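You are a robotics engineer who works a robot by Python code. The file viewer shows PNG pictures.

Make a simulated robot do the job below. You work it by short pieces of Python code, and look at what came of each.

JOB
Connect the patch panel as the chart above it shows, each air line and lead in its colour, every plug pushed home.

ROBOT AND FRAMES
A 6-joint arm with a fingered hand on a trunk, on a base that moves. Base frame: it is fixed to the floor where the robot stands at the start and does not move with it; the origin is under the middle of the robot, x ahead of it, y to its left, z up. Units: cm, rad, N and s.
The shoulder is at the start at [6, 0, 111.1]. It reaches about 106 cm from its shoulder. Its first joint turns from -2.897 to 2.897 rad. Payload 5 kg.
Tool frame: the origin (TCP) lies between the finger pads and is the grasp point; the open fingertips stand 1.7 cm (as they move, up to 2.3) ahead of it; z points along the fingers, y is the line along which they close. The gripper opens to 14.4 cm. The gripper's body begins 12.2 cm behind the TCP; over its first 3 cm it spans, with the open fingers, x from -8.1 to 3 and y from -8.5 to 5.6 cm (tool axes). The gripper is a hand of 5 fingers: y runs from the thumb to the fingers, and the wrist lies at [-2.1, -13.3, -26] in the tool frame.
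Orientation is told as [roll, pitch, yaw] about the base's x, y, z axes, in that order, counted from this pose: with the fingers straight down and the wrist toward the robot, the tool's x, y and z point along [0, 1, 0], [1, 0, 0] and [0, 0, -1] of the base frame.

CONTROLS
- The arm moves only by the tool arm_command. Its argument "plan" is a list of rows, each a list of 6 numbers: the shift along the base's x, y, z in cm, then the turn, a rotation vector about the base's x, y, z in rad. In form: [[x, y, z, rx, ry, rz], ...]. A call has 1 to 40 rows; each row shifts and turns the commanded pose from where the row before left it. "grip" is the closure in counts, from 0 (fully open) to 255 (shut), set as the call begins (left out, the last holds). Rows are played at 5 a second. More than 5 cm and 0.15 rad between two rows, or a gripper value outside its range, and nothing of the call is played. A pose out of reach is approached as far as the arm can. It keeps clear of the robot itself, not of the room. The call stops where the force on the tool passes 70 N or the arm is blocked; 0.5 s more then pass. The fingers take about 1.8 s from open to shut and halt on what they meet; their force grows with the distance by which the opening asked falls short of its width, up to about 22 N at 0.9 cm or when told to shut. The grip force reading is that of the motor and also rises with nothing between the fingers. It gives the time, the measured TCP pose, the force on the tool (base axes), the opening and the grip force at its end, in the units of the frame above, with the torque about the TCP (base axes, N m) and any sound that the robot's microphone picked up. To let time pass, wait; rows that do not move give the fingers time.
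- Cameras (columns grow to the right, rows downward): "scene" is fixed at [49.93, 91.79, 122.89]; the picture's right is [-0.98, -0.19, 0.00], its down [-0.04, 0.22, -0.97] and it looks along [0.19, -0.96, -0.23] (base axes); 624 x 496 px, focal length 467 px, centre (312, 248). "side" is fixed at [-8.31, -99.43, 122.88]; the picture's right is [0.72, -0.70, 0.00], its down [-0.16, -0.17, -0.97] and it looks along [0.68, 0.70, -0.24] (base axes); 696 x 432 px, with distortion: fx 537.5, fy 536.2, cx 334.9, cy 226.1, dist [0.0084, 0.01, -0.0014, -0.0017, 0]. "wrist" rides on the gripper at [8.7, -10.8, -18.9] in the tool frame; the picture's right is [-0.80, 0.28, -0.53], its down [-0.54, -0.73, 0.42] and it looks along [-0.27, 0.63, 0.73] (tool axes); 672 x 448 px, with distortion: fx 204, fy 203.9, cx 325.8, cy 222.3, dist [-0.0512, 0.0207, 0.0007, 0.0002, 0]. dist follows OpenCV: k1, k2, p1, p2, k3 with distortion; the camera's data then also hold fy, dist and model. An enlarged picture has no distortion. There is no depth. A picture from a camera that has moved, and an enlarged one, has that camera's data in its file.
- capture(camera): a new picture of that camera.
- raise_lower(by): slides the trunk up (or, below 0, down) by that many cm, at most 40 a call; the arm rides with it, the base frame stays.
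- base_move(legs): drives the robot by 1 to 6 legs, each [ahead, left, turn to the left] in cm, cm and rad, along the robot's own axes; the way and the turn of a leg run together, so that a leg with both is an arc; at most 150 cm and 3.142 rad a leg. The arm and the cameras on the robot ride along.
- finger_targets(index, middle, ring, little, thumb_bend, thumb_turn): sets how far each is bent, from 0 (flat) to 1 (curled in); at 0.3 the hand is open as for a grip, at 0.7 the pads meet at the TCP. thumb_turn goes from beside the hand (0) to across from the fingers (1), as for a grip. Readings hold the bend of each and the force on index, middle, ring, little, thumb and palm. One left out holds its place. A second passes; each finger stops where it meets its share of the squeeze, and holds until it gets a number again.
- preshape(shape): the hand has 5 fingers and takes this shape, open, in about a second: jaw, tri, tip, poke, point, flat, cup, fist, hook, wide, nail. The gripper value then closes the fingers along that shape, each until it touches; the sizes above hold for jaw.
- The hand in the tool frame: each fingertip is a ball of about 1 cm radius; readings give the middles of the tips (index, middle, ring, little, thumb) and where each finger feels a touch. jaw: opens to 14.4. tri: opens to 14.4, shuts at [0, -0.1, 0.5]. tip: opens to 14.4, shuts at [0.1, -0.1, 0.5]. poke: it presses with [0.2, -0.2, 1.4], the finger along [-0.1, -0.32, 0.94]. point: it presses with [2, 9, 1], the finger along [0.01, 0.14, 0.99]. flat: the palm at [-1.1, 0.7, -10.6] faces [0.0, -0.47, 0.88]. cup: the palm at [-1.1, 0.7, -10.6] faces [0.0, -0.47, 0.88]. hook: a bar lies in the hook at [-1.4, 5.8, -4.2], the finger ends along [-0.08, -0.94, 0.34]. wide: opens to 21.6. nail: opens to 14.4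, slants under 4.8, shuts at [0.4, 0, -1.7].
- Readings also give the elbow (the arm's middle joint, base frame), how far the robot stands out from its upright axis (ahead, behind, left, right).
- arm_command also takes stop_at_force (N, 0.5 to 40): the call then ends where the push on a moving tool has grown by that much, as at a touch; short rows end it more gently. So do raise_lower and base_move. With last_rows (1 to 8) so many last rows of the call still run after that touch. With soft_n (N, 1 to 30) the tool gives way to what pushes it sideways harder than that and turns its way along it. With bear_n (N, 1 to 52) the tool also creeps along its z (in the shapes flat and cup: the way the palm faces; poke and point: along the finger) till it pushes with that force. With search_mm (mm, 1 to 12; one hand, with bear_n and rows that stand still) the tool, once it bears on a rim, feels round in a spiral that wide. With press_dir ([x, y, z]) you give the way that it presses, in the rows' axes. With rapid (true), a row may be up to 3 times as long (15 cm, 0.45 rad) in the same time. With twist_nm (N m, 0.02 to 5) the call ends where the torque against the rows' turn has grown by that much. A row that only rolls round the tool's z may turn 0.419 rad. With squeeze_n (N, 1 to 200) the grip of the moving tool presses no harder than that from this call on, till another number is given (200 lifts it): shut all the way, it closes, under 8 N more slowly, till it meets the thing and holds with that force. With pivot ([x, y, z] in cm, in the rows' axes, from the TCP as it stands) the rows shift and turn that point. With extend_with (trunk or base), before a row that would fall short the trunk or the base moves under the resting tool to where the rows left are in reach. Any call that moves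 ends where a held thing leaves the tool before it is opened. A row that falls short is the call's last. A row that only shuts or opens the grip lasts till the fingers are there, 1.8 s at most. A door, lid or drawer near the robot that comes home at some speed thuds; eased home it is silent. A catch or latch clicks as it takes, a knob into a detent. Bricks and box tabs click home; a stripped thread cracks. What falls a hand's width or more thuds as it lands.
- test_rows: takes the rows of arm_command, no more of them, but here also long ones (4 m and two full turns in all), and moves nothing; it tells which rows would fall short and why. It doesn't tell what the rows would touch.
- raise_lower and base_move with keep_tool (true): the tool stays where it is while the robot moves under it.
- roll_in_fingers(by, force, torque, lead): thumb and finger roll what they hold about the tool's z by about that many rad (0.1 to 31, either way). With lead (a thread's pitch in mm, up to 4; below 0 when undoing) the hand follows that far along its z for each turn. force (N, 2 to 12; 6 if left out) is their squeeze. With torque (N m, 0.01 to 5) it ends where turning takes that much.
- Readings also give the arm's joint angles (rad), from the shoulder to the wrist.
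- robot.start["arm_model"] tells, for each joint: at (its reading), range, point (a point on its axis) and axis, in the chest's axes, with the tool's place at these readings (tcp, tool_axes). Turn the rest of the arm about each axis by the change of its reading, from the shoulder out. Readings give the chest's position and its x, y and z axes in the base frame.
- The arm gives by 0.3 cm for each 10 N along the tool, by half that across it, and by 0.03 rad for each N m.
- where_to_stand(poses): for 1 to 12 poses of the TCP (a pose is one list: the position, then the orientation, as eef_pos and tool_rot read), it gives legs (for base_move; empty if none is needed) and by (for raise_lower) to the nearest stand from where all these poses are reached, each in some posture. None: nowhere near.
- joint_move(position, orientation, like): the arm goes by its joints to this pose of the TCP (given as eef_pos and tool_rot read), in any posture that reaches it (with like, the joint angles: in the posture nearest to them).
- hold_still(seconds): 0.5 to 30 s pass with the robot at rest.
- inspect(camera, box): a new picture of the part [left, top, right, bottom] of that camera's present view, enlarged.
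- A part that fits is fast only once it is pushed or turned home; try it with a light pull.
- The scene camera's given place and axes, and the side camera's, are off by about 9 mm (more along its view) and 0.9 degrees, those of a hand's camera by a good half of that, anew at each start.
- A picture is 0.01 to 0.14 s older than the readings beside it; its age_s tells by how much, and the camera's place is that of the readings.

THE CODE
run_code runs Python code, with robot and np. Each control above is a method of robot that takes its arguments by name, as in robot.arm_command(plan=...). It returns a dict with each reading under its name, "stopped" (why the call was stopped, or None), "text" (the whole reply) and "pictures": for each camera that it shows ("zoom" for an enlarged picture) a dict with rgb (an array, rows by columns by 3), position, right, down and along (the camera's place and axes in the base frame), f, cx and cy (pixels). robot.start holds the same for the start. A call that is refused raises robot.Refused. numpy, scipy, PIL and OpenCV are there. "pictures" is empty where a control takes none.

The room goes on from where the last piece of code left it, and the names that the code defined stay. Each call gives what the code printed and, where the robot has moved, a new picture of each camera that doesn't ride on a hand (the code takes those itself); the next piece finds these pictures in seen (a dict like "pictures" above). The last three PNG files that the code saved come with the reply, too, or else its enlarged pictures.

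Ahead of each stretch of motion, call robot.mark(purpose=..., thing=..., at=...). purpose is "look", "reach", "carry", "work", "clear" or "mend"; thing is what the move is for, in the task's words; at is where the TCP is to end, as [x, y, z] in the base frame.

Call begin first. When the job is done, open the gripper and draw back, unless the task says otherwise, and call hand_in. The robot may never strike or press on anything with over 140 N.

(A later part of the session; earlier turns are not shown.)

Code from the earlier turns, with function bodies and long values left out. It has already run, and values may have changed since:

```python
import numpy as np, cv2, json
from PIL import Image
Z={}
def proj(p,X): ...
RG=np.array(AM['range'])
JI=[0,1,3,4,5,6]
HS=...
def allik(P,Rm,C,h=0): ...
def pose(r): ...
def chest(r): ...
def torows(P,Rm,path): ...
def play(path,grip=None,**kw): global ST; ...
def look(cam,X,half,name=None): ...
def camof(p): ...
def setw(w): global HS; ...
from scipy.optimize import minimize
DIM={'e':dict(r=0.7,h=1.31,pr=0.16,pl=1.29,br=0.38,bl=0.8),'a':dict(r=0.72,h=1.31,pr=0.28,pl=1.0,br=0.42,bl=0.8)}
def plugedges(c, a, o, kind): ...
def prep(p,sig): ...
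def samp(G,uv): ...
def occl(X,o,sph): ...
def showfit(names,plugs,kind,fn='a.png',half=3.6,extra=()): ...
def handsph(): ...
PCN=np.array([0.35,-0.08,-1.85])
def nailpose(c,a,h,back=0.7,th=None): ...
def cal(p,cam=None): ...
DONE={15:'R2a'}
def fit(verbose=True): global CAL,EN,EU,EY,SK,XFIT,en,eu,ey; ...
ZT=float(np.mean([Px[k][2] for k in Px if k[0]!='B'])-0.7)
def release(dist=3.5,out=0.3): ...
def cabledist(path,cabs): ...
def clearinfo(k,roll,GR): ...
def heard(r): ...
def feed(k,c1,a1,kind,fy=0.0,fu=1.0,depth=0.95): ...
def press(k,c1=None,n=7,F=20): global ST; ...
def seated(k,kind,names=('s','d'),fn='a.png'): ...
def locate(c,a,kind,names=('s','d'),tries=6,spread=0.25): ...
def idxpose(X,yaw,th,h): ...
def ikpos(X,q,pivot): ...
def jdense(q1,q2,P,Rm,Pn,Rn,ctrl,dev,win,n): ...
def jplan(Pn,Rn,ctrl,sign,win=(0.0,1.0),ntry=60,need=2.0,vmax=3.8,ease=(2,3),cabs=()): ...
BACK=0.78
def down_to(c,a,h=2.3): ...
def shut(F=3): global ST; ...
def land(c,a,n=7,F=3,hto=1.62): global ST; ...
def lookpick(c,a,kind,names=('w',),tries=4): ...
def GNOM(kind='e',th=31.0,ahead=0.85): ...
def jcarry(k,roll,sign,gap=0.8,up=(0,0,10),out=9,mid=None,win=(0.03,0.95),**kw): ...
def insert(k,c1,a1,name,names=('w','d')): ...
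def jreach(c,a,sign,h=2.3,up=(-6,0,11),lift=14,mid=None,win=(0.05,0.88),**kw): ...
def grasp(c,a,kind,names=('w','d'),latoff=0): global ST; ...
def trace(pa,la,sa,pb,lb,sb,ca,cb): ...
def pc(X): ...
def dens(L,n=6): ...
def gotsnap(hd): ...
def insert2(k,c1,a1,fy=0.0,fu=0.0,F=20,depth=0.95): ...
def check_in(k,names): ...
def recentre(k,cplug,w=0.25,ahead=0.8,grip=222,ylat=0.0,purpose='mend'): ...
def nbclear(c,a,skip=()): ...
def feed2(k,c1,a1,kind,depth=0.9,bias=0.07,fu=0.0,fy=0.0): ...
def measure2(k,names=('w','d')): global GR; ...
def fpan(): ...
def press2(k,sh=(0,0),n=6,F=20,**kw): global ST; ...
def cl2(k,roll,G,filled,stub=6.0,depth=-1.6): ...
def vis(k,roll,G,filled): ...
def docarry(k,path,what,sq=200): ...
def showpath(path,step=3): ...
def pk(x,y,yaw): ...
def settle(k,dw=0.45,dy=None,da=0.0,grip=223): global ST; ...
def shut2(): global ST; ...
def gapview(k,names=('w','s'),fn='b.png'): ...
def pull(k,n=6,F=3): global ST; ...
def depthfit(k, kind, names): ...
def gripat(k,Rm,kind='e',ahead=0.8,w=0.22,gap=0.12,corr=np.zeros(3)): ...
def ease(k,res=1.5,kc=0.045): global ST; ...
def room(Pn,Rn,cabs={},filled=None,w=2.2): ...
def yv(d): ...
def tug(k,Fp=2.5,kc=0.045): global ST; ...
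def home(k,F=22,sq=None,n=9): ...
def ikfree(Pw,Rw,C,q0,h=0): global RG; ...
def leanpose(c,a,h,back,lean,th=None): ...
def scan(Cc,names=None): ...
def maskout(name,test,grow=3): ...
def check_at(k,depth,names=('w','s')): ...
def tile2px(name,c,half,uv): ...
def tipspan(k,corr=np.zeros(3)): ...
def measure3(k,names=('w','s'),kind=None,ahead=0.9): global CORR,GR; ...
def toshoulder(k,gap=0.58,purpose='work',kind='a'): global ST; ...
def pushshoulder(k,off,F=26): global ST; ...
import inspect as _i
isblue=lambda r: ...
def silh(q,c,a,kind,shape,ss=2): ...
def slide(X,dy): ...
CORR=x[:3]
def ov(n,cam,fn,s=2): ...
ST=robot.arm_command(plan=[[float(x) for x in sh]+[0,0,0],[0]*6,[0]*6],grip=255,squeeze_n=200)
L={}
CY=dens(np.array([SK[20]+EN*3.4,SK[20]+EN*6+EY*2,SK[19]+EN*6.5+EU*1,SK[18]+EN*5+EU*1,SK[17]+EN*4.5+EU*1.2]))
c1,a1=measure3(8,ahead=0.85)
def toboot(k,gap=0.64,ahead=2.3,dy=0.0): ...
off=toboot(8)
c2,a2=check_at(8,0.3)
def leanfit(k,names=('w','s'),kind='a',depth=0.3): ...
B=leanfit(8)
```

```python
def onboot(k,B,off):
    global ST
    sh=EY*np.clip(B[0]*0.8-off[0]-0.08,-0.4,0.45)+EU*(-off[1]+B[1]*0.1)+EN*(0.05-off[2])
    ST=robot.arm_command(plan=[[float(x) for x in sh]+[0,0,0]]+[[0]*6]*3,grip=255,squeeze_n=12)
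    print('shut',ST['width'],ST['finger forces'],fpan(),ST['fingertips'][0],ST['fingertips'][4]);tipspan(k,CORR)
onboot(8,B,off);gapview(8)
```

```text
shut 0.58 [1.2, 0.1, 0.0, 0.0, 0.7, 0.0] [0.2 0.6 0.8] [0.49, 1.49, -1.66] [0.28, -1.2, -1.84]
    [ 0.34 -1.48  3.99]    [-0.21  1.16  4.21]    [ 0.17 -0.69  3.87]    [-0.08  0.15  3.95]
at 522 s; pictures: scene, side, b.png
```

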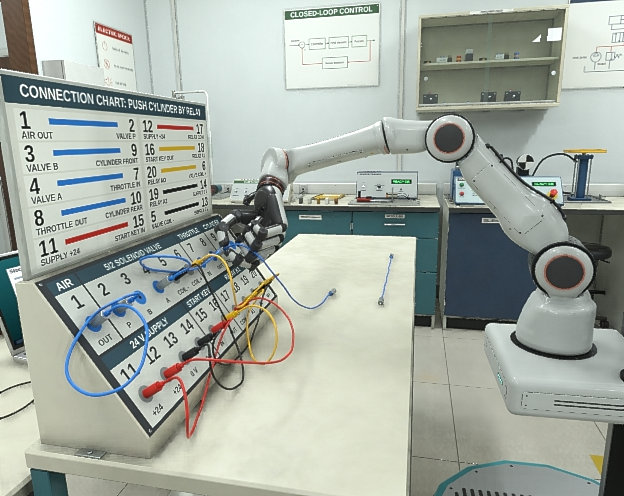

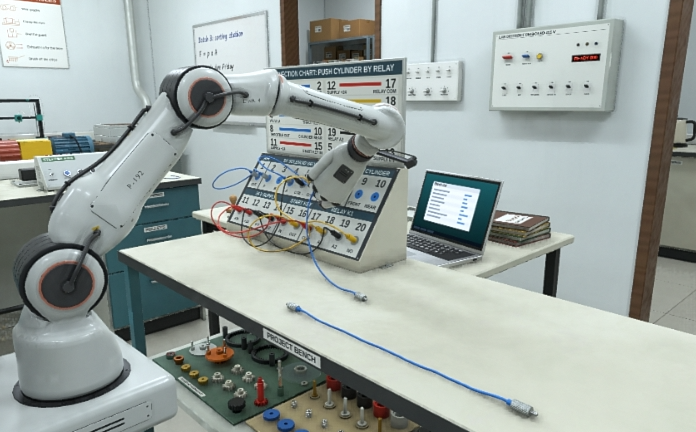

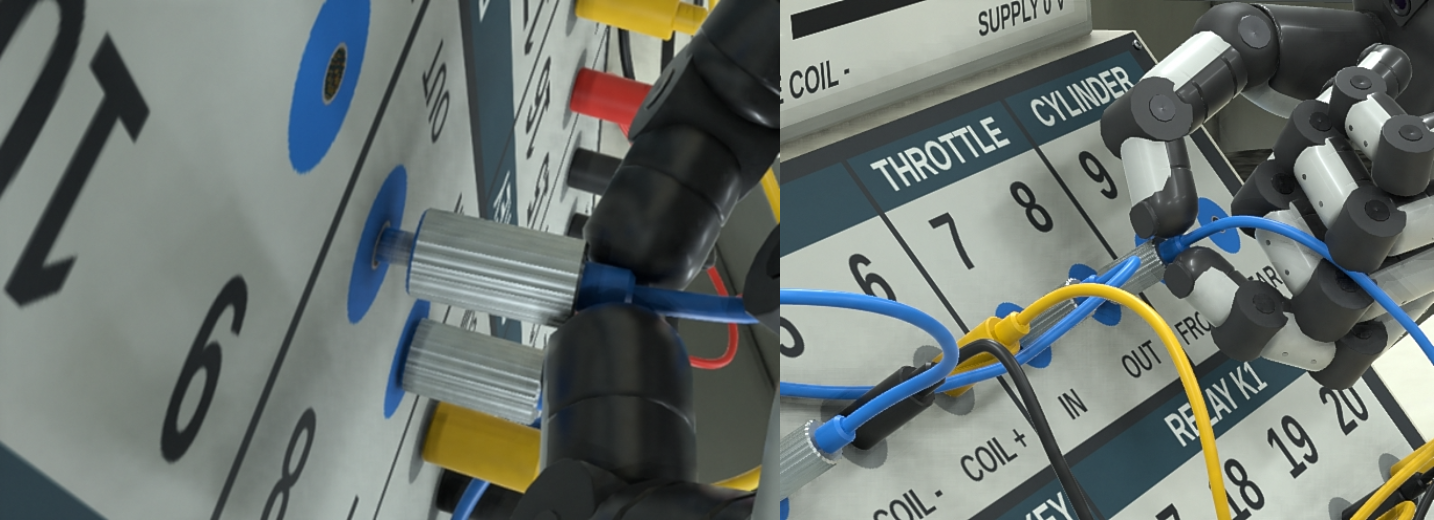

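```python
hd=press2(8,(-0.03,0.27),n=10,F=27,grip=255,squeeze_n=15);tipspan(8,CORR)
ok=gotsnap(hd);print('snap',ok)
if ok: tug(8,Fp=1.0,kc=0.055)
gapview(8)
```

```text
press: F(y,u,n) [ 2.3 -4.1 25.8] moved [ 0.21  0.18 -0.86] ff 24.9 12.2 w 0.54 [0.57, 1.3, -1.54] [0.12, -1.05, -1.99] stopped None ['heard: snap']
    [ 0.6  -1.11  3.02]    [-0.02  1.18  3.57]    [ 0.38 -0.67  2.82]    [0.03 0.19 3.44]
snap True
tug: F [ 1.3  0.3 -1.8] moved 0.16 []
at 525 s; pictures: scene, side, b.png
```

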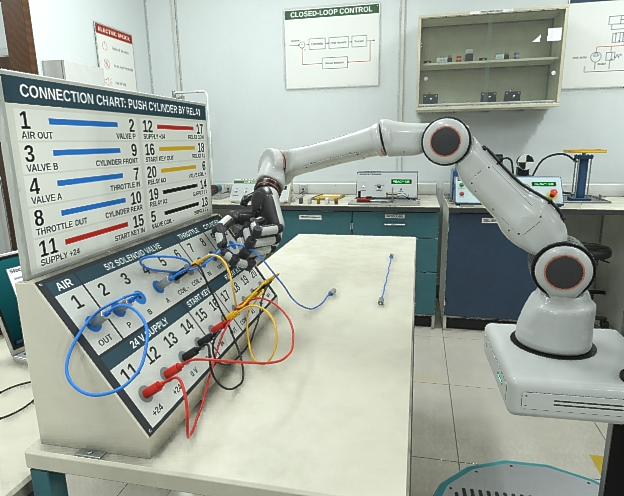

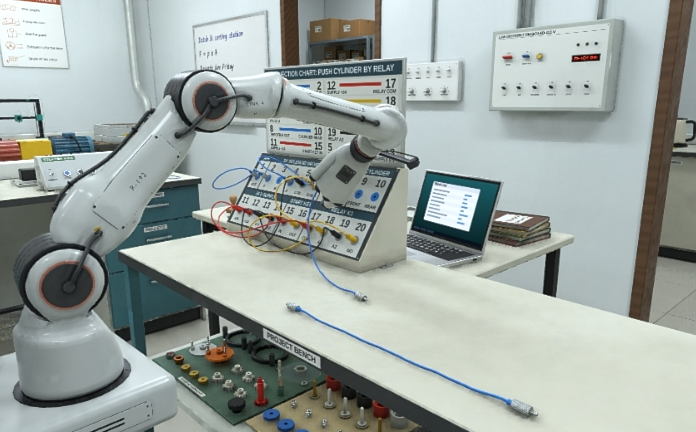

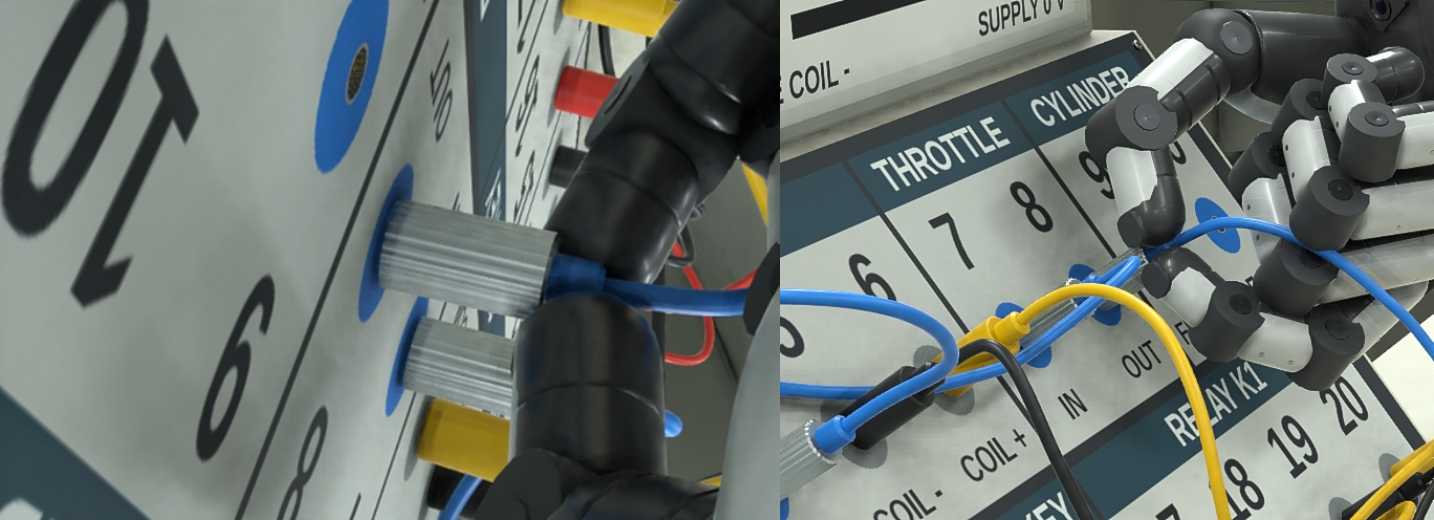

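```python
release(dist=3.4,out=0.2);DONE[8]='B4a';gapview(8,fn='c.png')
X=np.array([74,-12,93.])
ps_=look('scene',X,17,'s');pd_=look('side',X,17,'d')
Image.fromarray(cv2.resize(ps_['rgb'],None,fx=2,fy=2)).save('a.png');Image.fromarray(cv2.resize(pd_['rgb'],None,fx=2,fy=2)).save('b.png')
```

```text
t 528.0 stopped None pos [ 84.67  -1.39 102.34] err [-0.11  0.03  0.12] rot err [ 0.002 -0.001  0.003] F [0.1, 0.2, 0.4] w 2.49 ff [0.1, 0.0, 0.0, 0.0, 0.0, 0.0] q [0.21 0.55 1.26 0.33 1.86 1.54] chest z 96.18
at 528 s; pictures: scene, side, c.png, a.png, b.png
```

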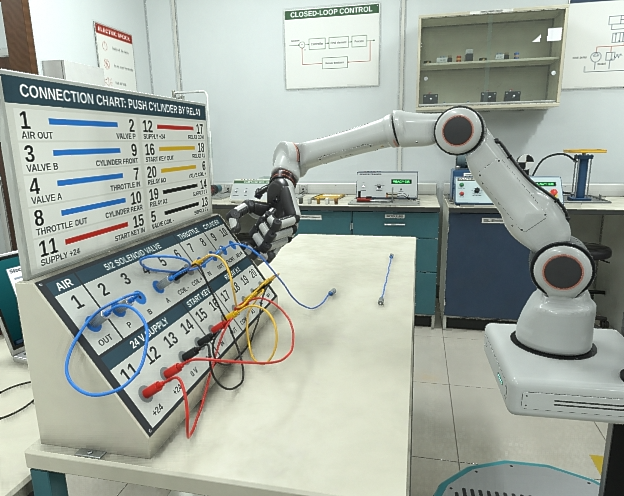

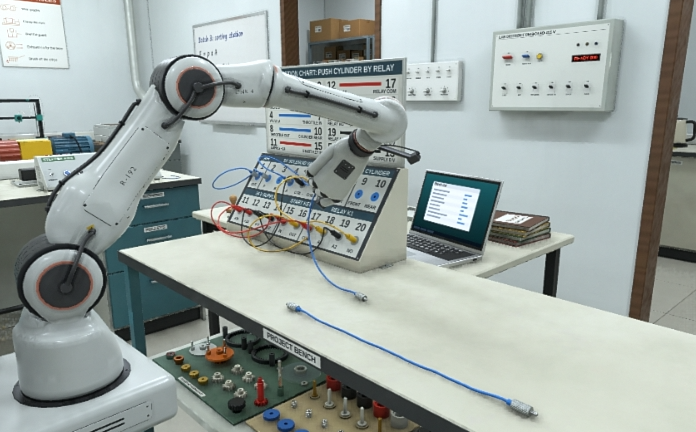

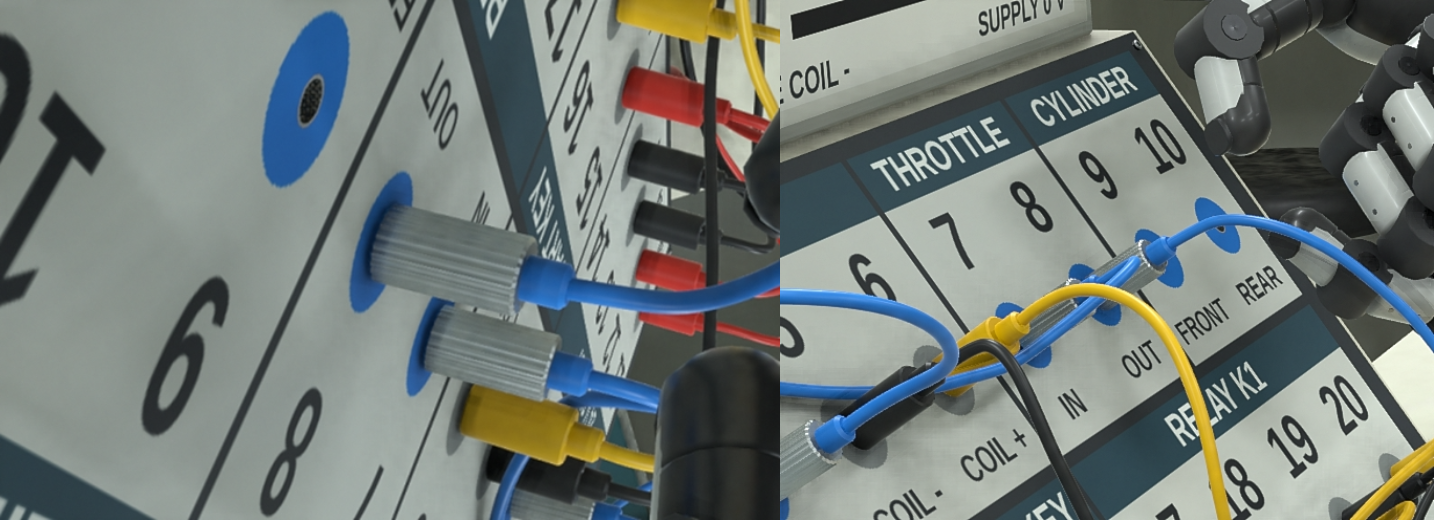

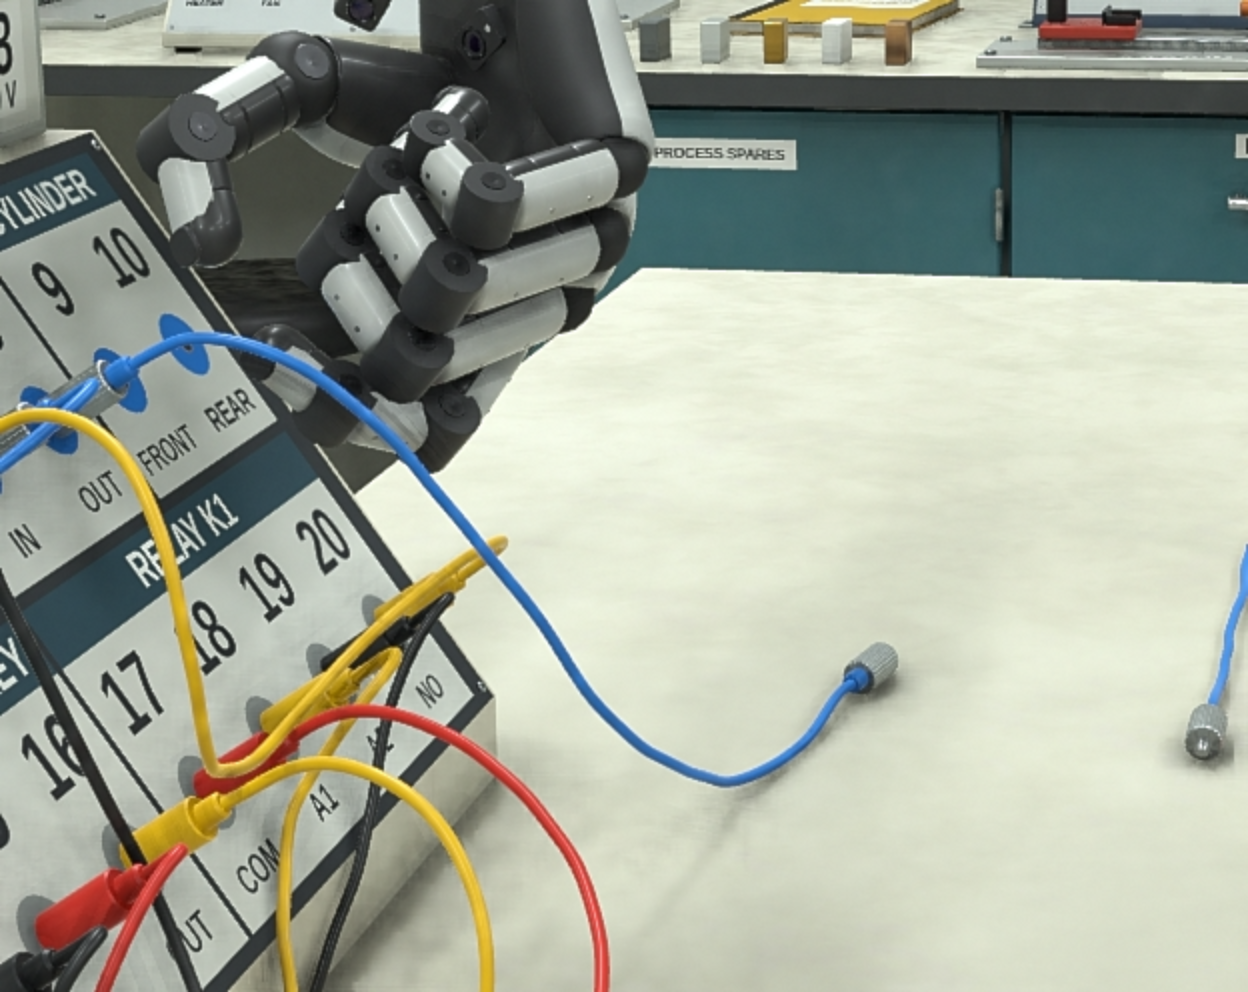

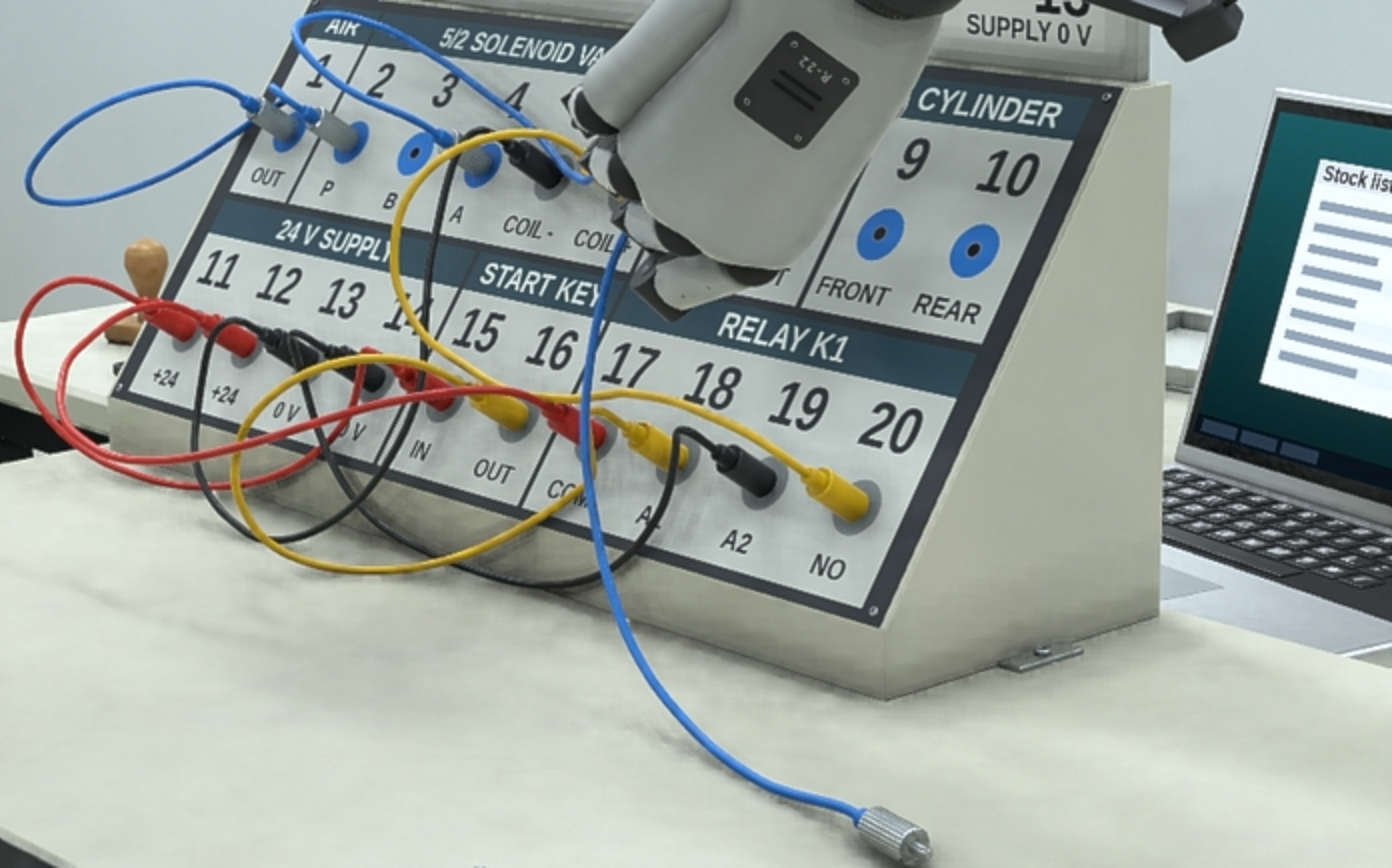

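```python
la=[(135,362),(200,338),(280,357),(350,405),(420,475),(480,545),(540,620),(590,695),(650,752),(730,781),(800,748),(850,690)]
lb=[(640,215),(622,240),(605,285),(590,350),(586,420),(590,490),(603,560),(630,640),(680,715),(740,770),(800,797),(858,815)]
C8=trace(ps_,la[2:],2,pd_,lb,2,'scene','side');C8=np.vstack([SK[8]+EN*3.4,SK[8]+EN*6-EU*0.5,C8]);print(C8.round(1))
L['B4b']=locate(np.r_[C8[-1][:2]+[-0.5,-2],ZT+0.7],yv(-105),'a',('s','d'),tries=8,spread=0.5)
def drag(pts,b):
    b=np.array(b,float);bb=[]
    for A in pts:
        hgt=A[2]-ZT;Ln=np.interp(hgt,[0,10,19,26],[37,34,29.4,24]);d=A[:2]-b;n=np.linalg.norm(d)
        if n>Ln: b=b+d/n*(n-Ln);yw=np.degrees(np.arctan2(-d[1],-d[0]))
        bb.append(b)
    return b,yw
from scipy.special import comb
def bez(Cp,n=60):
    Cp=np.array(Cp,float);m=len(Cp)-1;t=np.linspace(0,1,n)[:,None];return sum(comb(m,i)*t**i*(1-t)**(m-i)*Cp[i] for i in range(m+1))
def sim(c,k,mid,b):
    pts=bez([c,c+[-3,0,14],mid,SK[k]+EN*13+[0,0,2],SK[k]+EN*2.5]);s=np.linspace(0,1,len(pts))[:,None];ax=yv(88)*(1-s)+(-EN)*s;ax/=np.linalg.norm(ax,axis=1)[:,None]
    return drag(pts-ax*10,b)
print('B4 check',sim(L['B4a'][0],8,(66,-12,106),(69.3,-74)))
for mid in ((62,-14,106),(54,-5,106),(50,5,106),(48,15,106)): print(mid,sim(L['B2a'][0],9,mid,(53,-70.4)))
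```

```text
[[ 87.2  -0.6 100.6]
 [ 84.8  -0.6 101.7]
 [ 81.8  -0.  100.4]
 [ 80.1  -0.8  99.4]
 [ 78.1  -1.4  97.1]
 [ 76.5  -2.3  94.6]
 [ 75.   -3.7  91.8]
 [ 73.8  -5.5  88.7]
 [ 72.5  -8.3  85.8]
 [ 70.8 -13.5  83. ]
 [ 69.1 -18.6  82.5]
 [ 68.2 -24.5  82.8]]
plug [ 67.612 -26.239  82.695] [-0.306 -0.952  0.   ] yaw -107.8 score 42
B4 check (array([ 69.262, -23.824]), np.float64(-113.03364346442129))
(62, -14, 106) (array([ 63.122, -25.698]), np.float64(-129.85816727697355))
(54, -5, 106) (array([ 61.4  , -24.122]), np.float64(-135.0724263145993))
(50, 5, 106) (array([ 60.043, -22.651]), np.float64(-139.54176380211163))
(48, 15, 106) (array([ 58.901, -21.211]), np.float64(-143.64791053534486))
at 528 s; pictures: a.png
```

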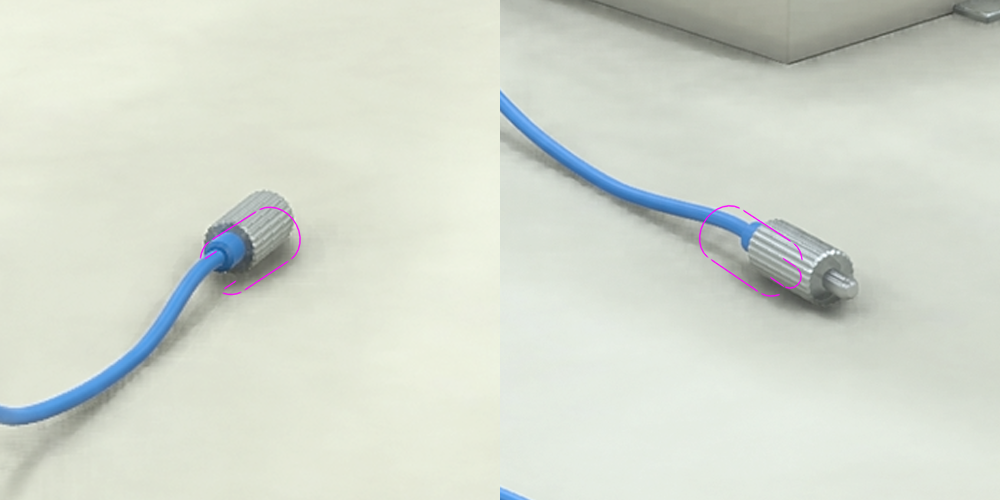

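```python
L['B4b']=locate(np.r_[67.8,-27.9,ZT+0.7],yv(-103),'a',('s','d'),tries=8,spread=0.3)
C,h=chest(ST);print(RG[JI].round(2))
for dz in (-8,0,8):
  for pos in ((58,-26),(60,-28),(62,-29)):
    o=[]
    for yw in (-105,-115,-125):
        Pn,Rn=nailpose(np.r_[pos,ZT+0.7],yv(yw),1.5,BACK)
        o.append([float(s[JI][-1].round(2)) for s in allik(Pn,Rn,C+[0,0,dz],h) if s[5]>0])
    print(dz,pos,o)
setw(2.3);Pn,Rn=nailpose(np.r_[0,0,ZT+0.7],yv(-90),1.4,BACK);X=Pn+HS[:,:3]@Rn.T
for i in np.argsort(X[:,2]-HS[:,3])[:10]: print(i,(X[i]-[0,0,ZT]).round(1),HS[i,3])
```

```text
plug [ 67.849 -27.695  82.695] [-0.21  -0.978  0.   ] yaw -102.1 score 56
[[-2.86  2.86]
 [-1.47  2.06]
 [ 0.03  2.57]
 [-2.86  2.86]
 [-2.86  2.86]
 [-3.    3.  ]]
-8 (58, -26) [[2.67], [2.7], [2.73]]
-8 (60, -28) [[2.61], [2.61], [2.62]]
-8 (62, -29) [[2.54], [2.52], [2.48]]
0 (58, -26) [[2.89], [2.93], [2.98]]
0 (60, -28) [[2.83], [2.86], [2.9]]
0 (62, -29) [[2.77], [2.79], [2.82]]
8 (58, -26) [[], [], []]
8 (60, -28) [[2.98], [], []]
8 (62, -29) [[2.93], [2.96], [3.0]]
0 [-2.2  0.7  1.3] 0.9
5 [2.1 0.9 1.5] 0.95
6 [5.2 1.3 1.9] 1.35
1 [-4.6  0.8  1.8] 1.15
15 [-2.   9.2  1.9] 1.25
12 [-3.5  6.1  2. ] 1.25
14 [-1.9  6.   2.2] 1.1
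13 [-0.1  6.1  2.5] 1.2
11 [-0.8  3.7  2.7] 1.2
10 [-4.3  3.8  2.9] 1.25
at 528 s; pictures: a.png
```

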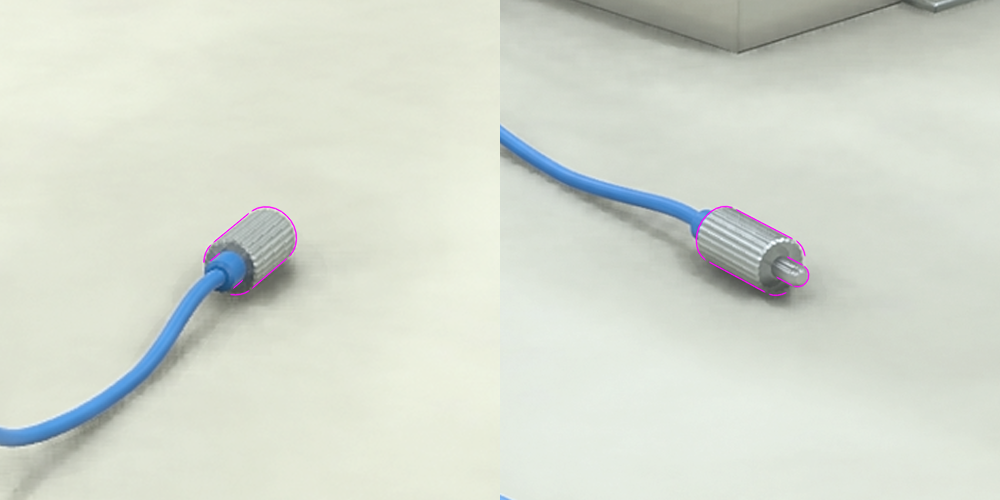

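```python
print(ST['t'],ST['eef_pos'],DONE)
c,a=L['B2a']
C8d=dens(C8)
path=jreach(c,a,+1,up=tuple(EN*7-EY*8+np.array([0,0,3.])),lift=15,h=2.5,mid=[(62,-17,108)])
showpath(path,2);print(cabledist(path,[C8d,CY]))
```

```text
528.0 [84.67, -1.39, 102.34] {15: 'R2a', 11: 'R2b', 19: 'K1a', 14: 'K1b', 13: 'K2b', 18: 'Y1a', 16: 'Y1b', 20: 'Y2a', 12: 'R1a', 5: 'K2a', 17: 'R1b', 2: 'B1a', 1: 'B1b', 7: 'B3a', 4: 'B3b', 6: 'Y2b', 8: 'B4a'}
Traceback (most recent call last):
  File "code63", line 35, in jplan
    best=(f(np.zeros(3)),np.zeros(3))
          ~^^^^^^^^^^^^^
  File "code63", line 28, in f
    dense,qs,e=jdense(q1,q2,P,Rm,Pn,Rn,ctrl,dev,win,26)
               ~~~~~~^^^^^^^^^^^^^^^^^^^^^^^^^^^^^^^^^^
  File "code63", line 18, in jdense
    X=bez([A_]+list(ctrl)+[B_],t);q,e=ikpos(Rz(-h)@(X-C),q,PCN);emax=max(emax,e)
  File "code253", line 14, in bez
    Cp=np.array(Cp,float);m=len(Cp)-1;t=np.linspace(0,1,n)[:,None];return sum(comb(m,i)*t**i*(1-t)**(m-i)*Cp[i] for i in range(m+1))
                                        ~~~~~~~~~~~^^^^^^^
TypeError: 'numpy.float64' object cannot be interpreted as an integer
at 528 s; pictures: none, as the robot has not moved
```

```python
import types,dis,builtins
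def gl(co):
    s={i.argval for i in dis.get_instructions(co) if i.opname=='LOAD_GLOBAL'}
    for k in co.co_consts:
        if isinstance(k,types.CodeType): s|=gl(k)
    return s
mine={'L','T','H','l','sc','q','p','X','C','h','B','r','x','res','drag','sim','comb','slide','ov','silh','sh','dd','d','f','t','i','la','lb','rest','pp','tiles','yel','nw','ns','F_','R_','cg','ok','hd','o','pos','bez','time','h_','w_','roll','mid','nm','yw','c0','dz','s','cc','aa','a0','du','ua','dy','df','dr','dl','dn','Pi','Ri','Pn','Rn','CY','C8','C47','isblue','qs_','qw_','ps_','pd_','pw_','toboot','onboot','leanfit','cY','aY'}
for n_,fn_ in list(globals().items()):
    if isinstance(fn_,types.FunctionType) and fn_.__code__.co_filename.startswith('code'):
        u_=gl(fn_.__code__)&mine
        if u_: print(n_,fn_.__code__.co_filename,u_)
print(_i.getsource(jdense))
```

```text
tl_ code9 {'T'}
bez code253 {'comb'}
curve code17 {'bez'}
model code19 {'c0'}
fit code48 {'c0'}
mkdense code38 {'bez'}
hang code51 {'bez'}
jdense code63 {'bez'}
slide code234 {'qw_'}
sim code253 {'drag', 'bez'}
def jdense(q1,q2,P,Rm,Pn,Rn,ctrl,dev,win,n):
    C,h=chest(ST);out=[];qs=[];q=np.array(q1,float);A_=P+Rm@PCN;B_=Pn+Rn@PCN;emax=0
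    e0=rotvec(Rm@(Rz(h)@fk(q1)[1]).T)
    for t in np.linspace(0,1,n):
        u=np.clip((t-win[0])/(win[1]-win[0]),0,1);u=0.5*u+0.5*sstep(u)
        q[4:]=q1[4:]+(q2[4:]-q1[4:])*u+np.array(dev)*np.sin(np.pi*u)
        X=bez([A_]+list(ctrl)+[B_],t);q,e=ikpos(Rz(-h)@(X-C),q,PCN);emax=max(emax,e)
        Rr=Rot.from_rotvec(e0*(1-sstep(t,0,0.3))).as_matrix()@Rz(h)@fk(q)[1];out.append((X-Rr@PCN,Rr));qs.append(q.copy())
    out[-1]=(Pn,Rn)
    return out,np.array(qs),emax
at 528 s; pictures: none, as the robot has not moved
```

```python
def bez(Cp,t):
    Cp=np.array(Cp,float);m=len(Cp)-1
    return sum(comb(m,i)*t**i*(1-t)**(m-i)*Cp[i] for i in range(m+1))
for n_,fn_ in list(globals().items()):
    if isinstance(fn_,types.FunctionType) and fn_.__code__.co_filename.startswith('code') and gl(fn_.__code__)&{'tl_','model','fit'}: print('uses old',n_)
c,a=L['B2a']
path=jreach(c,a,+1,up=tuple(EN*7-EY*8+np.array([0,0,3.])),lift=15,h=2.5,mid=[(62,-17,108)])
showpath(path,2);print(cabledist(path,[C8d,CY]))
```

```text
uses old fit
jplan cost 35.0 dev [-0.34 -0.05  0.09] rows 27 clear [1.6 5.8 2.5] from [0.21 0.55 1.26 0.33 1.86 1.54] to [ 0.81  0.02  2.38  0.81  1.1  -1.68] | every row is in reach
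[ 83.2  -4.1 103.3] z [ 0.52  0.84 -0.15] a [ 0.84 -0.04 -0.54] [15.1  6.9  3.6]
[ 79.4  -7.5 105.5] z [ 0.52  0.84 -0.14] a [ 0.91 -0.05 -0.41] [16.8 10.6  7.8]
[ 76.   -9.9 106.2] z [ 0.46  0.87 -0.16] a [ 0.97  0.01 -0.24] [17.1 12.9  9.1]
[ 73.  -11.7 106.3] z [ 0.38  0.9  -0.2 ] a [ 0.99  0.11 -0.08] [17.2 14.5 10.5]
[ 70.5 -13.3 105.9] z [ 0.29  0.92 -0.26] a [0.97 0.24 0.05] [17.2 15.6 11.7]
[ 68.1 -14.6 105.2] z [ 0.2   0.92 -0.34] a [0.91 0.4  0.15] [17.2 16.5 12.9]
[ 65.9 -15.8 104.2] z [ 0.1   0.9  -0.42] a [0.8  0.56 0.21] [17.2 17.4 14. ]
[ 63.9 -17.  102.9] z [ 0.02  0.86 -0.51] a [0.67 0.7  0.25] [16.8 18.  14.9]
[ 62.  -18.1 101.3] z [-0.04  0.8  -0.6 ] a [0.5  0.83 0.25] [15.7 18.6 15.8]
[ 60.1 -19.2  99.3] z [-0.06  0.73 -0.69] a [0.33 0.92 0.22] [14.4 19.  16.6]
[ 58.4 -20.3  96.7] z [-0.05  0.64 -0.77] a [0.16 0.97 0.16] [12.6 19.5 17.5]
[ 56.6 -21.4  93.2] z [ 0.02  0.54 -0.84] a [0.02 1.   0.06] [10.3 19.8 18.4]
[ 54.8 -22.6  87.6] z [ 0.06  0.47 -0.88] a [-0.06  1.   -0.03] [ 4.5 19.6 19.7]
[ 54.5 -22.8  84.5] z [ 0.01  0.53 -0.85] a [-0.04  1.    0.04] [ 1.6 19.2 20.4]
[ 1.5  3.6  6.   7.9  8.8  9.6 10.3 11.  11.7 12.5 13.1 13.8 14.4 14.9 15.4 15.9 15.6 15.1 14.6 14.  13.4 12.7 11.8 10.6  9.3  8.   7.2]
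at 528 s; pictures: scene, side
```

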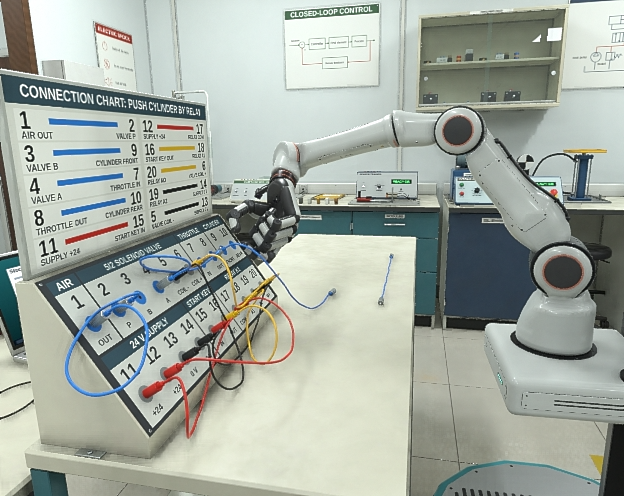

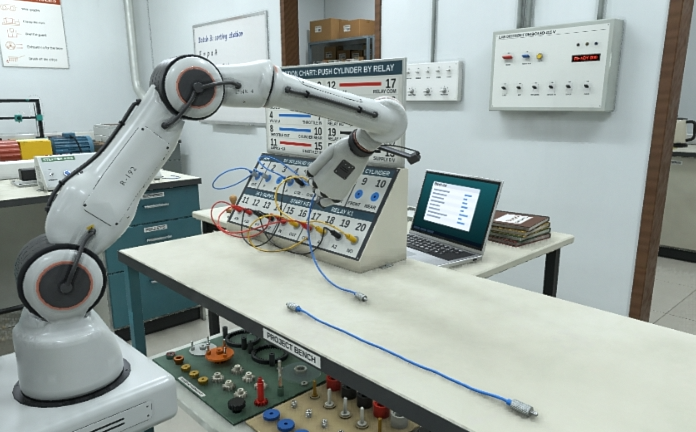

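```python
robot.mark(purpose='reach',thing='air line plug',at=[float(x) for x in path[-1][0]])
play(path,grip=216)
c,a=locate(*L['B2a'],'a',('w','s'),tries=4,spread=0.15);print(c-L['B2a'][0])
```

```text
t 533.8 stopped None pos [ 54.21 -22.03  82.71] err [-0.41  0.06 -0.03] rot err [ 0.001 -0.003 -0.003] F [0.3, -0.2, -0.3] w 2.22 ff [0.1, 0.0, 0.0, 0.0, 0.0, 0.0] q [ 0.81  0.01  2.39  0.81  1.1  -1.68] chest z 96.07
plug [ 54.543 -22.087  82.695] [-0.003  1.     0.   ] yaw 90.2 score 60
[ 0.002 -0.092  0.   ]
at 534 s; pictures: scene, side, a.png
```

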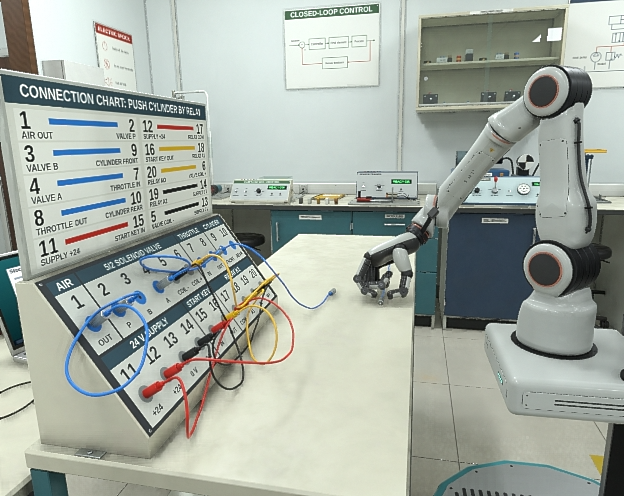

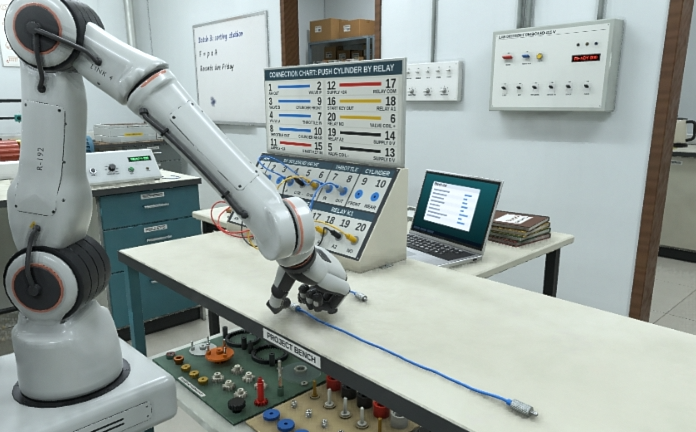

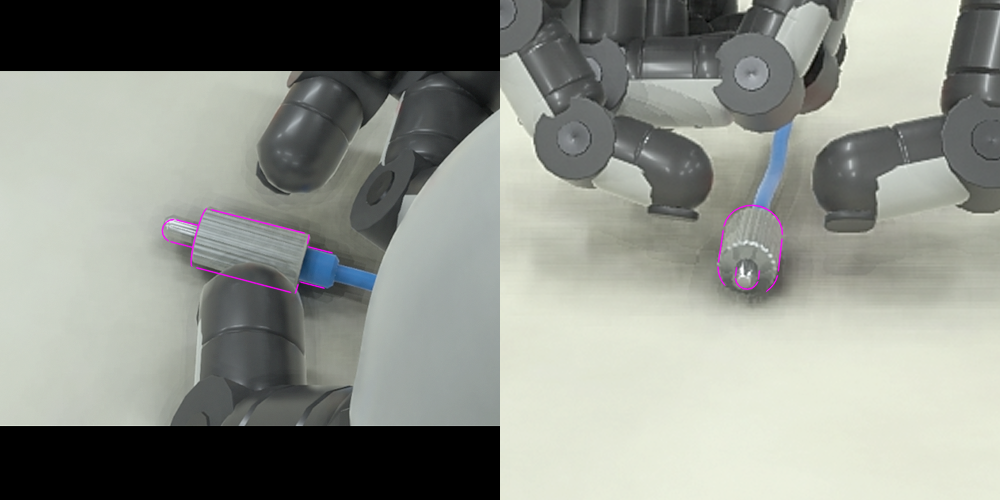

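```python
ok=grasp((c+L['B2a'][0])/2,yv(89.3),'a',('w','s'))
GR=GNOM('a',th=30,ahead=0.85)
path=jcarry(9,-100,+1,gap=0.85,up=(-1,4,14),out=12,mid=[(53,3,107)]);showpath(path,2);print(cabledist(path,[C8d,CY]))
print(drag(np.array([P_+R_@PCN-R_@GR['a']*10 for P_,R_ in path]),(53,-70.4)))
```

```text
landed h 1.29 along -0.74 lat -0.12 F [0.5, 0.1, 2.4] [-0.14, -0.11, 1.0] ff [0.5, 0.0, 0.0, 0.0, 2.1, 0.0] touch [[-0.34, 1.42, -0.69], None, None, None, [-0.25, -2.46, -0.82]]
{'t': 536.6, 'stopped': None, 'eef_pos': [54.49, -22.09, 81.49], 'force': [0.2, 0.5, 1.5], 'mean force': [-0.41, -0.05, 2.33], 'width': 1.08, 'grip_force': 3.6, 'finger forces': [1.5, 0.0, 0.0, 0.0, 2.5, 0.1], 'touch': [[0.33, 0.6, -1.38], None, None, None, [-0.01, -1.3, -1.22]]} tips [0.53, 1.36, -1.57] [0.44, -1.64, -1.82] []
jplan cost 32.8 dev [-0.36 -0.    0.58] rows 26 clear [0.4 2.7 3.9] from [ 0.8   0.06  2.38  0.83  1.09 -1.72] to [0.26 0.66 1.12 0.28 1.91 1.52] | every row is in reach
[ 54.3 -22.3  84.7] z [ 0.02  0.51 -0.86] a [-0.02  1.    0.01] [ 1.7 19.5 20.5]
[ 54.1 -19.3  90.1] z [ 0.   0.6 -0.8] a [0.09 0.99 0.11] [ 6.5 20.1 19.2]
[ 54.5 -16.2  93.9] z [-0.04  0.71 -0.71] a [0.24 0.95 0.22] [ 9.1 20.5 18.3]
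[ 55.3 -13.6  96.7] z [-0.06  0.79 -0.61] a [0.39 0.88 0.28] [11.1 20.6 17.6]
[ 56.4 -11.4  99. ] z [-0.05  0.85 -0.52] a [0.55 0.79 0.27] [12.9 20.8 17.1]
[ 58.   -9.4 101. ] z [-0.01  0.9  -0.45] a [0.7  0.68 0.22] [14.6 20.9 16.7]
[ 60.   -7.8 102.6] z [ 0.06  0.92 -0.38] a [0.83 0.55 0.13] [15.4 20.9 16.2]
[ 62.6  -6.5 104. ] z [ 0.14  0.93 -0.34] a [0.91 0.4  0.02] [16.2 20.5 15.6]
[ 65.8  -5.6 105.1] z [ 0.24  0.93 -0.3 ] a [ 0.96  0.26 -0.11] [16.8 19.6 14.6]
[ 69.7  -5.2 105.6] z [ 0.33  0.91 -0.26] a [ 0.96  0.13 -0.25] [17.2 17.7 12.9]
[ 74.7  -5.4 105.5] z [ 0.42  0.88 -0.22] a [ 0.92  0.03 -0.39] [17.2 14.2 10.2]
[ 81.2  -6.2 104. ] z [ 0.5   0.85 -0.18] a [ 0.85 -0.02 -0.53] [15.9  8.7  6.4]
[ 85.7  -6.8 101.5] z [ 0.52  0.84 -0.17] a [ 0.82 -0.03 -0.58] [13.6  3.8  4.2]
[ 8.   9.6 11.5 12.7 13.5 14.2 14.7 15.1 15.5 15.8 15.8 15.7 15.2 14.7 14.  13.3 12.4 11.3 10.1  8.7  7.1  5.4  4.2  4.   3.6  3.6]
(array([ 58.869, -22.516]), np.float64(-140.76638283719308))
at 537 s; pictures: scene, side, a.png
```

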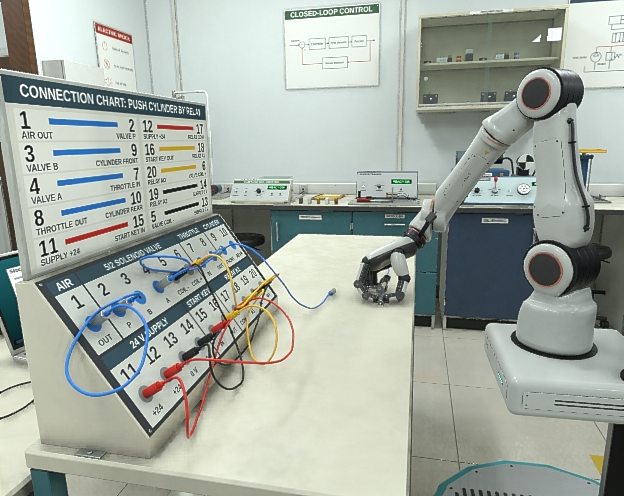

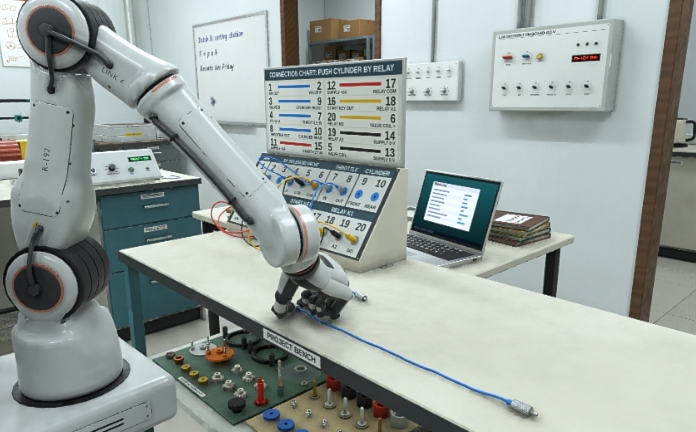

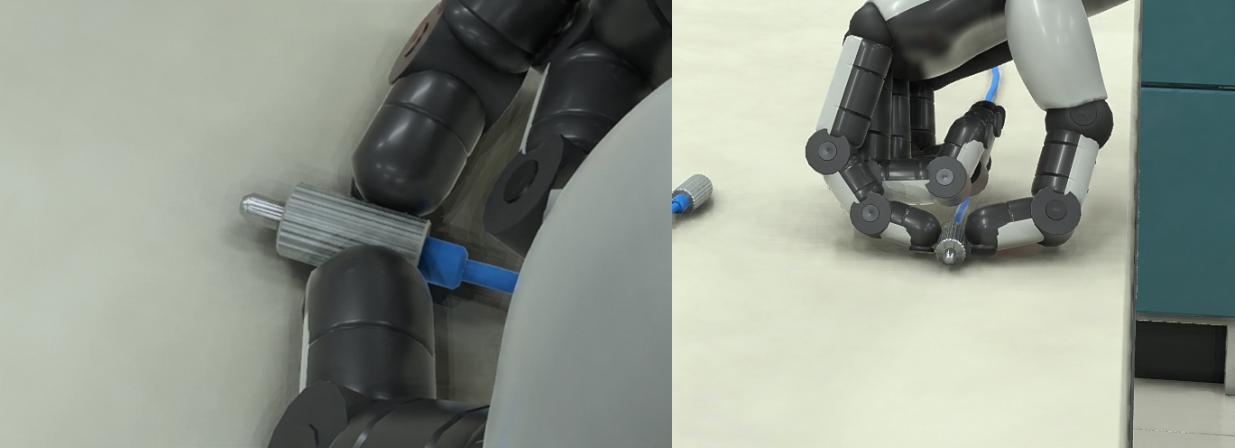

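```python
path=jcarry(9,-100,+1,gap=0.85,up=(1,4,14),out=12,mid=[(56,3,107)]);print(cabledist(path,[C8d,CY]).min())
print(drag(np.array([P_+R_@PCN-R_@GR['a']*10 for P_,R_ in path]),(53,-70.4)))
assert 'every row is in reach' in robot.test_rows(plan=torows(*pose(ST),path))['text']
docarry(9,path,'air line plug',sq=14); c1,a1=measure3(9,ahead=0.88)
```

```text
jplan cost 33.0 dev [-0.39  0.04  0.58] rows 26 clear [0.4 2.7 3.9] from [ 0.8   0.06  2.38  0.83  1.09 -1.72] to [0.26 0.66 1.12 0.28 1.91 1.52] | every row is in reach
3.6
(array([ 59.374, -23.114]), np.float64(-138.97920526783332))
t 542.7 stopped None pos [ 87.31  -4.92 100.33] err [ 0.11  0.22 -0.31] rot err [ 0.001 -0.003  0.002] F [-0.2, -0.2, 0.1] w 0.46 ff [11.1, 0.1, 0.0, 0.0, 10.4, 0.0] q [0.25 0.66 1.14 0.29 1.9  1.52] chest z 96.2
{'t': 542.7, 'stopped': None, 'eef_pos': [87.31, -4.92, 100.33], 'force': [-0.2, -0.2, 0.1], 'mean force': None, 'width': 0.46, 'grip_force': 6.8, 'finger forces': [11.1, 0.1, 0.0, 0.0, 10.4, 0.0], 'touch': [[0.27, 0.5, -0.91], None, None, None, [0.31, -0.63, -0.83]]} tips [0.46, 1.13, -1.51] [0.28, -1.46, -1.77] []
wrist rings [6, 7, 8, 9, 10, 8, 9, 10, 18, 19, 20] corr [ 0.108  0.074  0.099 -0.002  0.003 -0.   ] res 0.015125925877718771
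tip (y,u,n) [ 0.38 -0.01  0.62] axis err deg (y,u) [-3.7  1.9] tool c [ 0.562 -0.144 -0.578] a [ 0.893 -0.061  0.447]
scores [67, 67, 62, 61, 59, 53] spread [0.   0.   0.11 0.16 0.24 0.15]
at 543 s; pictures: scene, side, a.png
```

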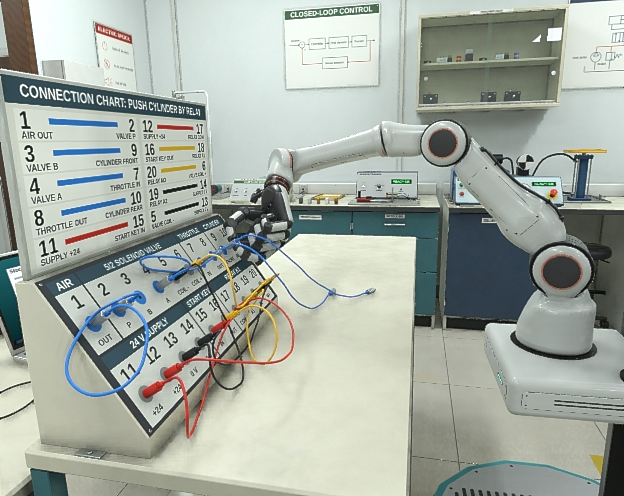

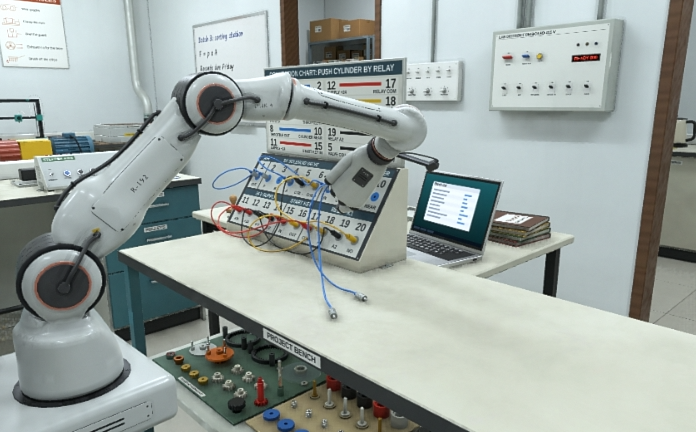

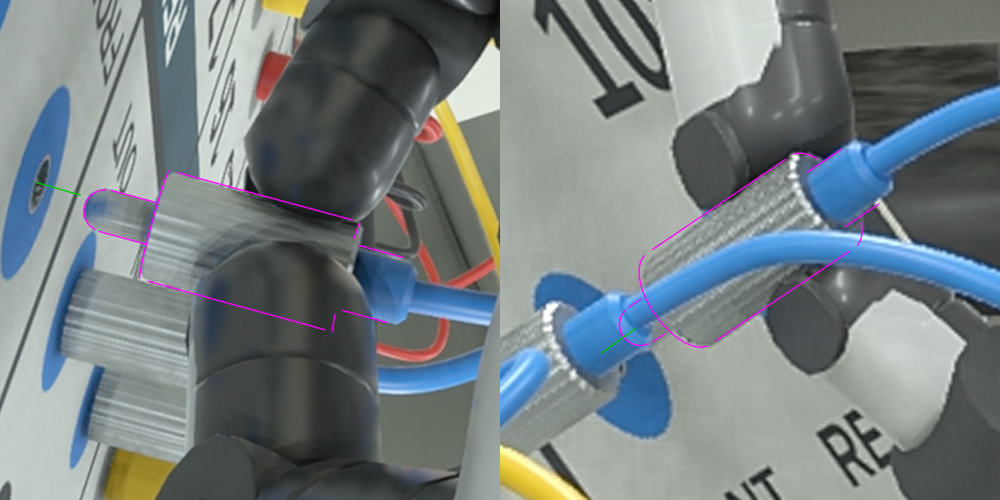

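```python
d=feed2(9,c1,a1,'a',depth=0.7,bias=0); print(fpan()); gapview(9)
```

```text
t 545.1 stopped stopped in row 9: the force on the tool changed by as much as was asked; the commanded pose now lies on the row's line, as far along as the tool got pos [88.22 -5.62 99.85] err [-0.2  -0.23  0.22] rot err [-0.001  0.    -0.002] F [-0.9, 0.6, -1.2] w 0.29 ff [14.4, 0.0, 0.0, 0.0, 12.7, 0.0] q [0.26 0.7  1.09 0.28 1.92 1.51] chest z 96.19
depth by arm 0.42 F 0.1 [0.03, 0.0, 0.03] [0.37, 1.26, -1.5] [0.12, -1.58, -1.77] []
[ 0.6 -1.5  0.1]
at 545 s; pictures: scene, side, b.png
```

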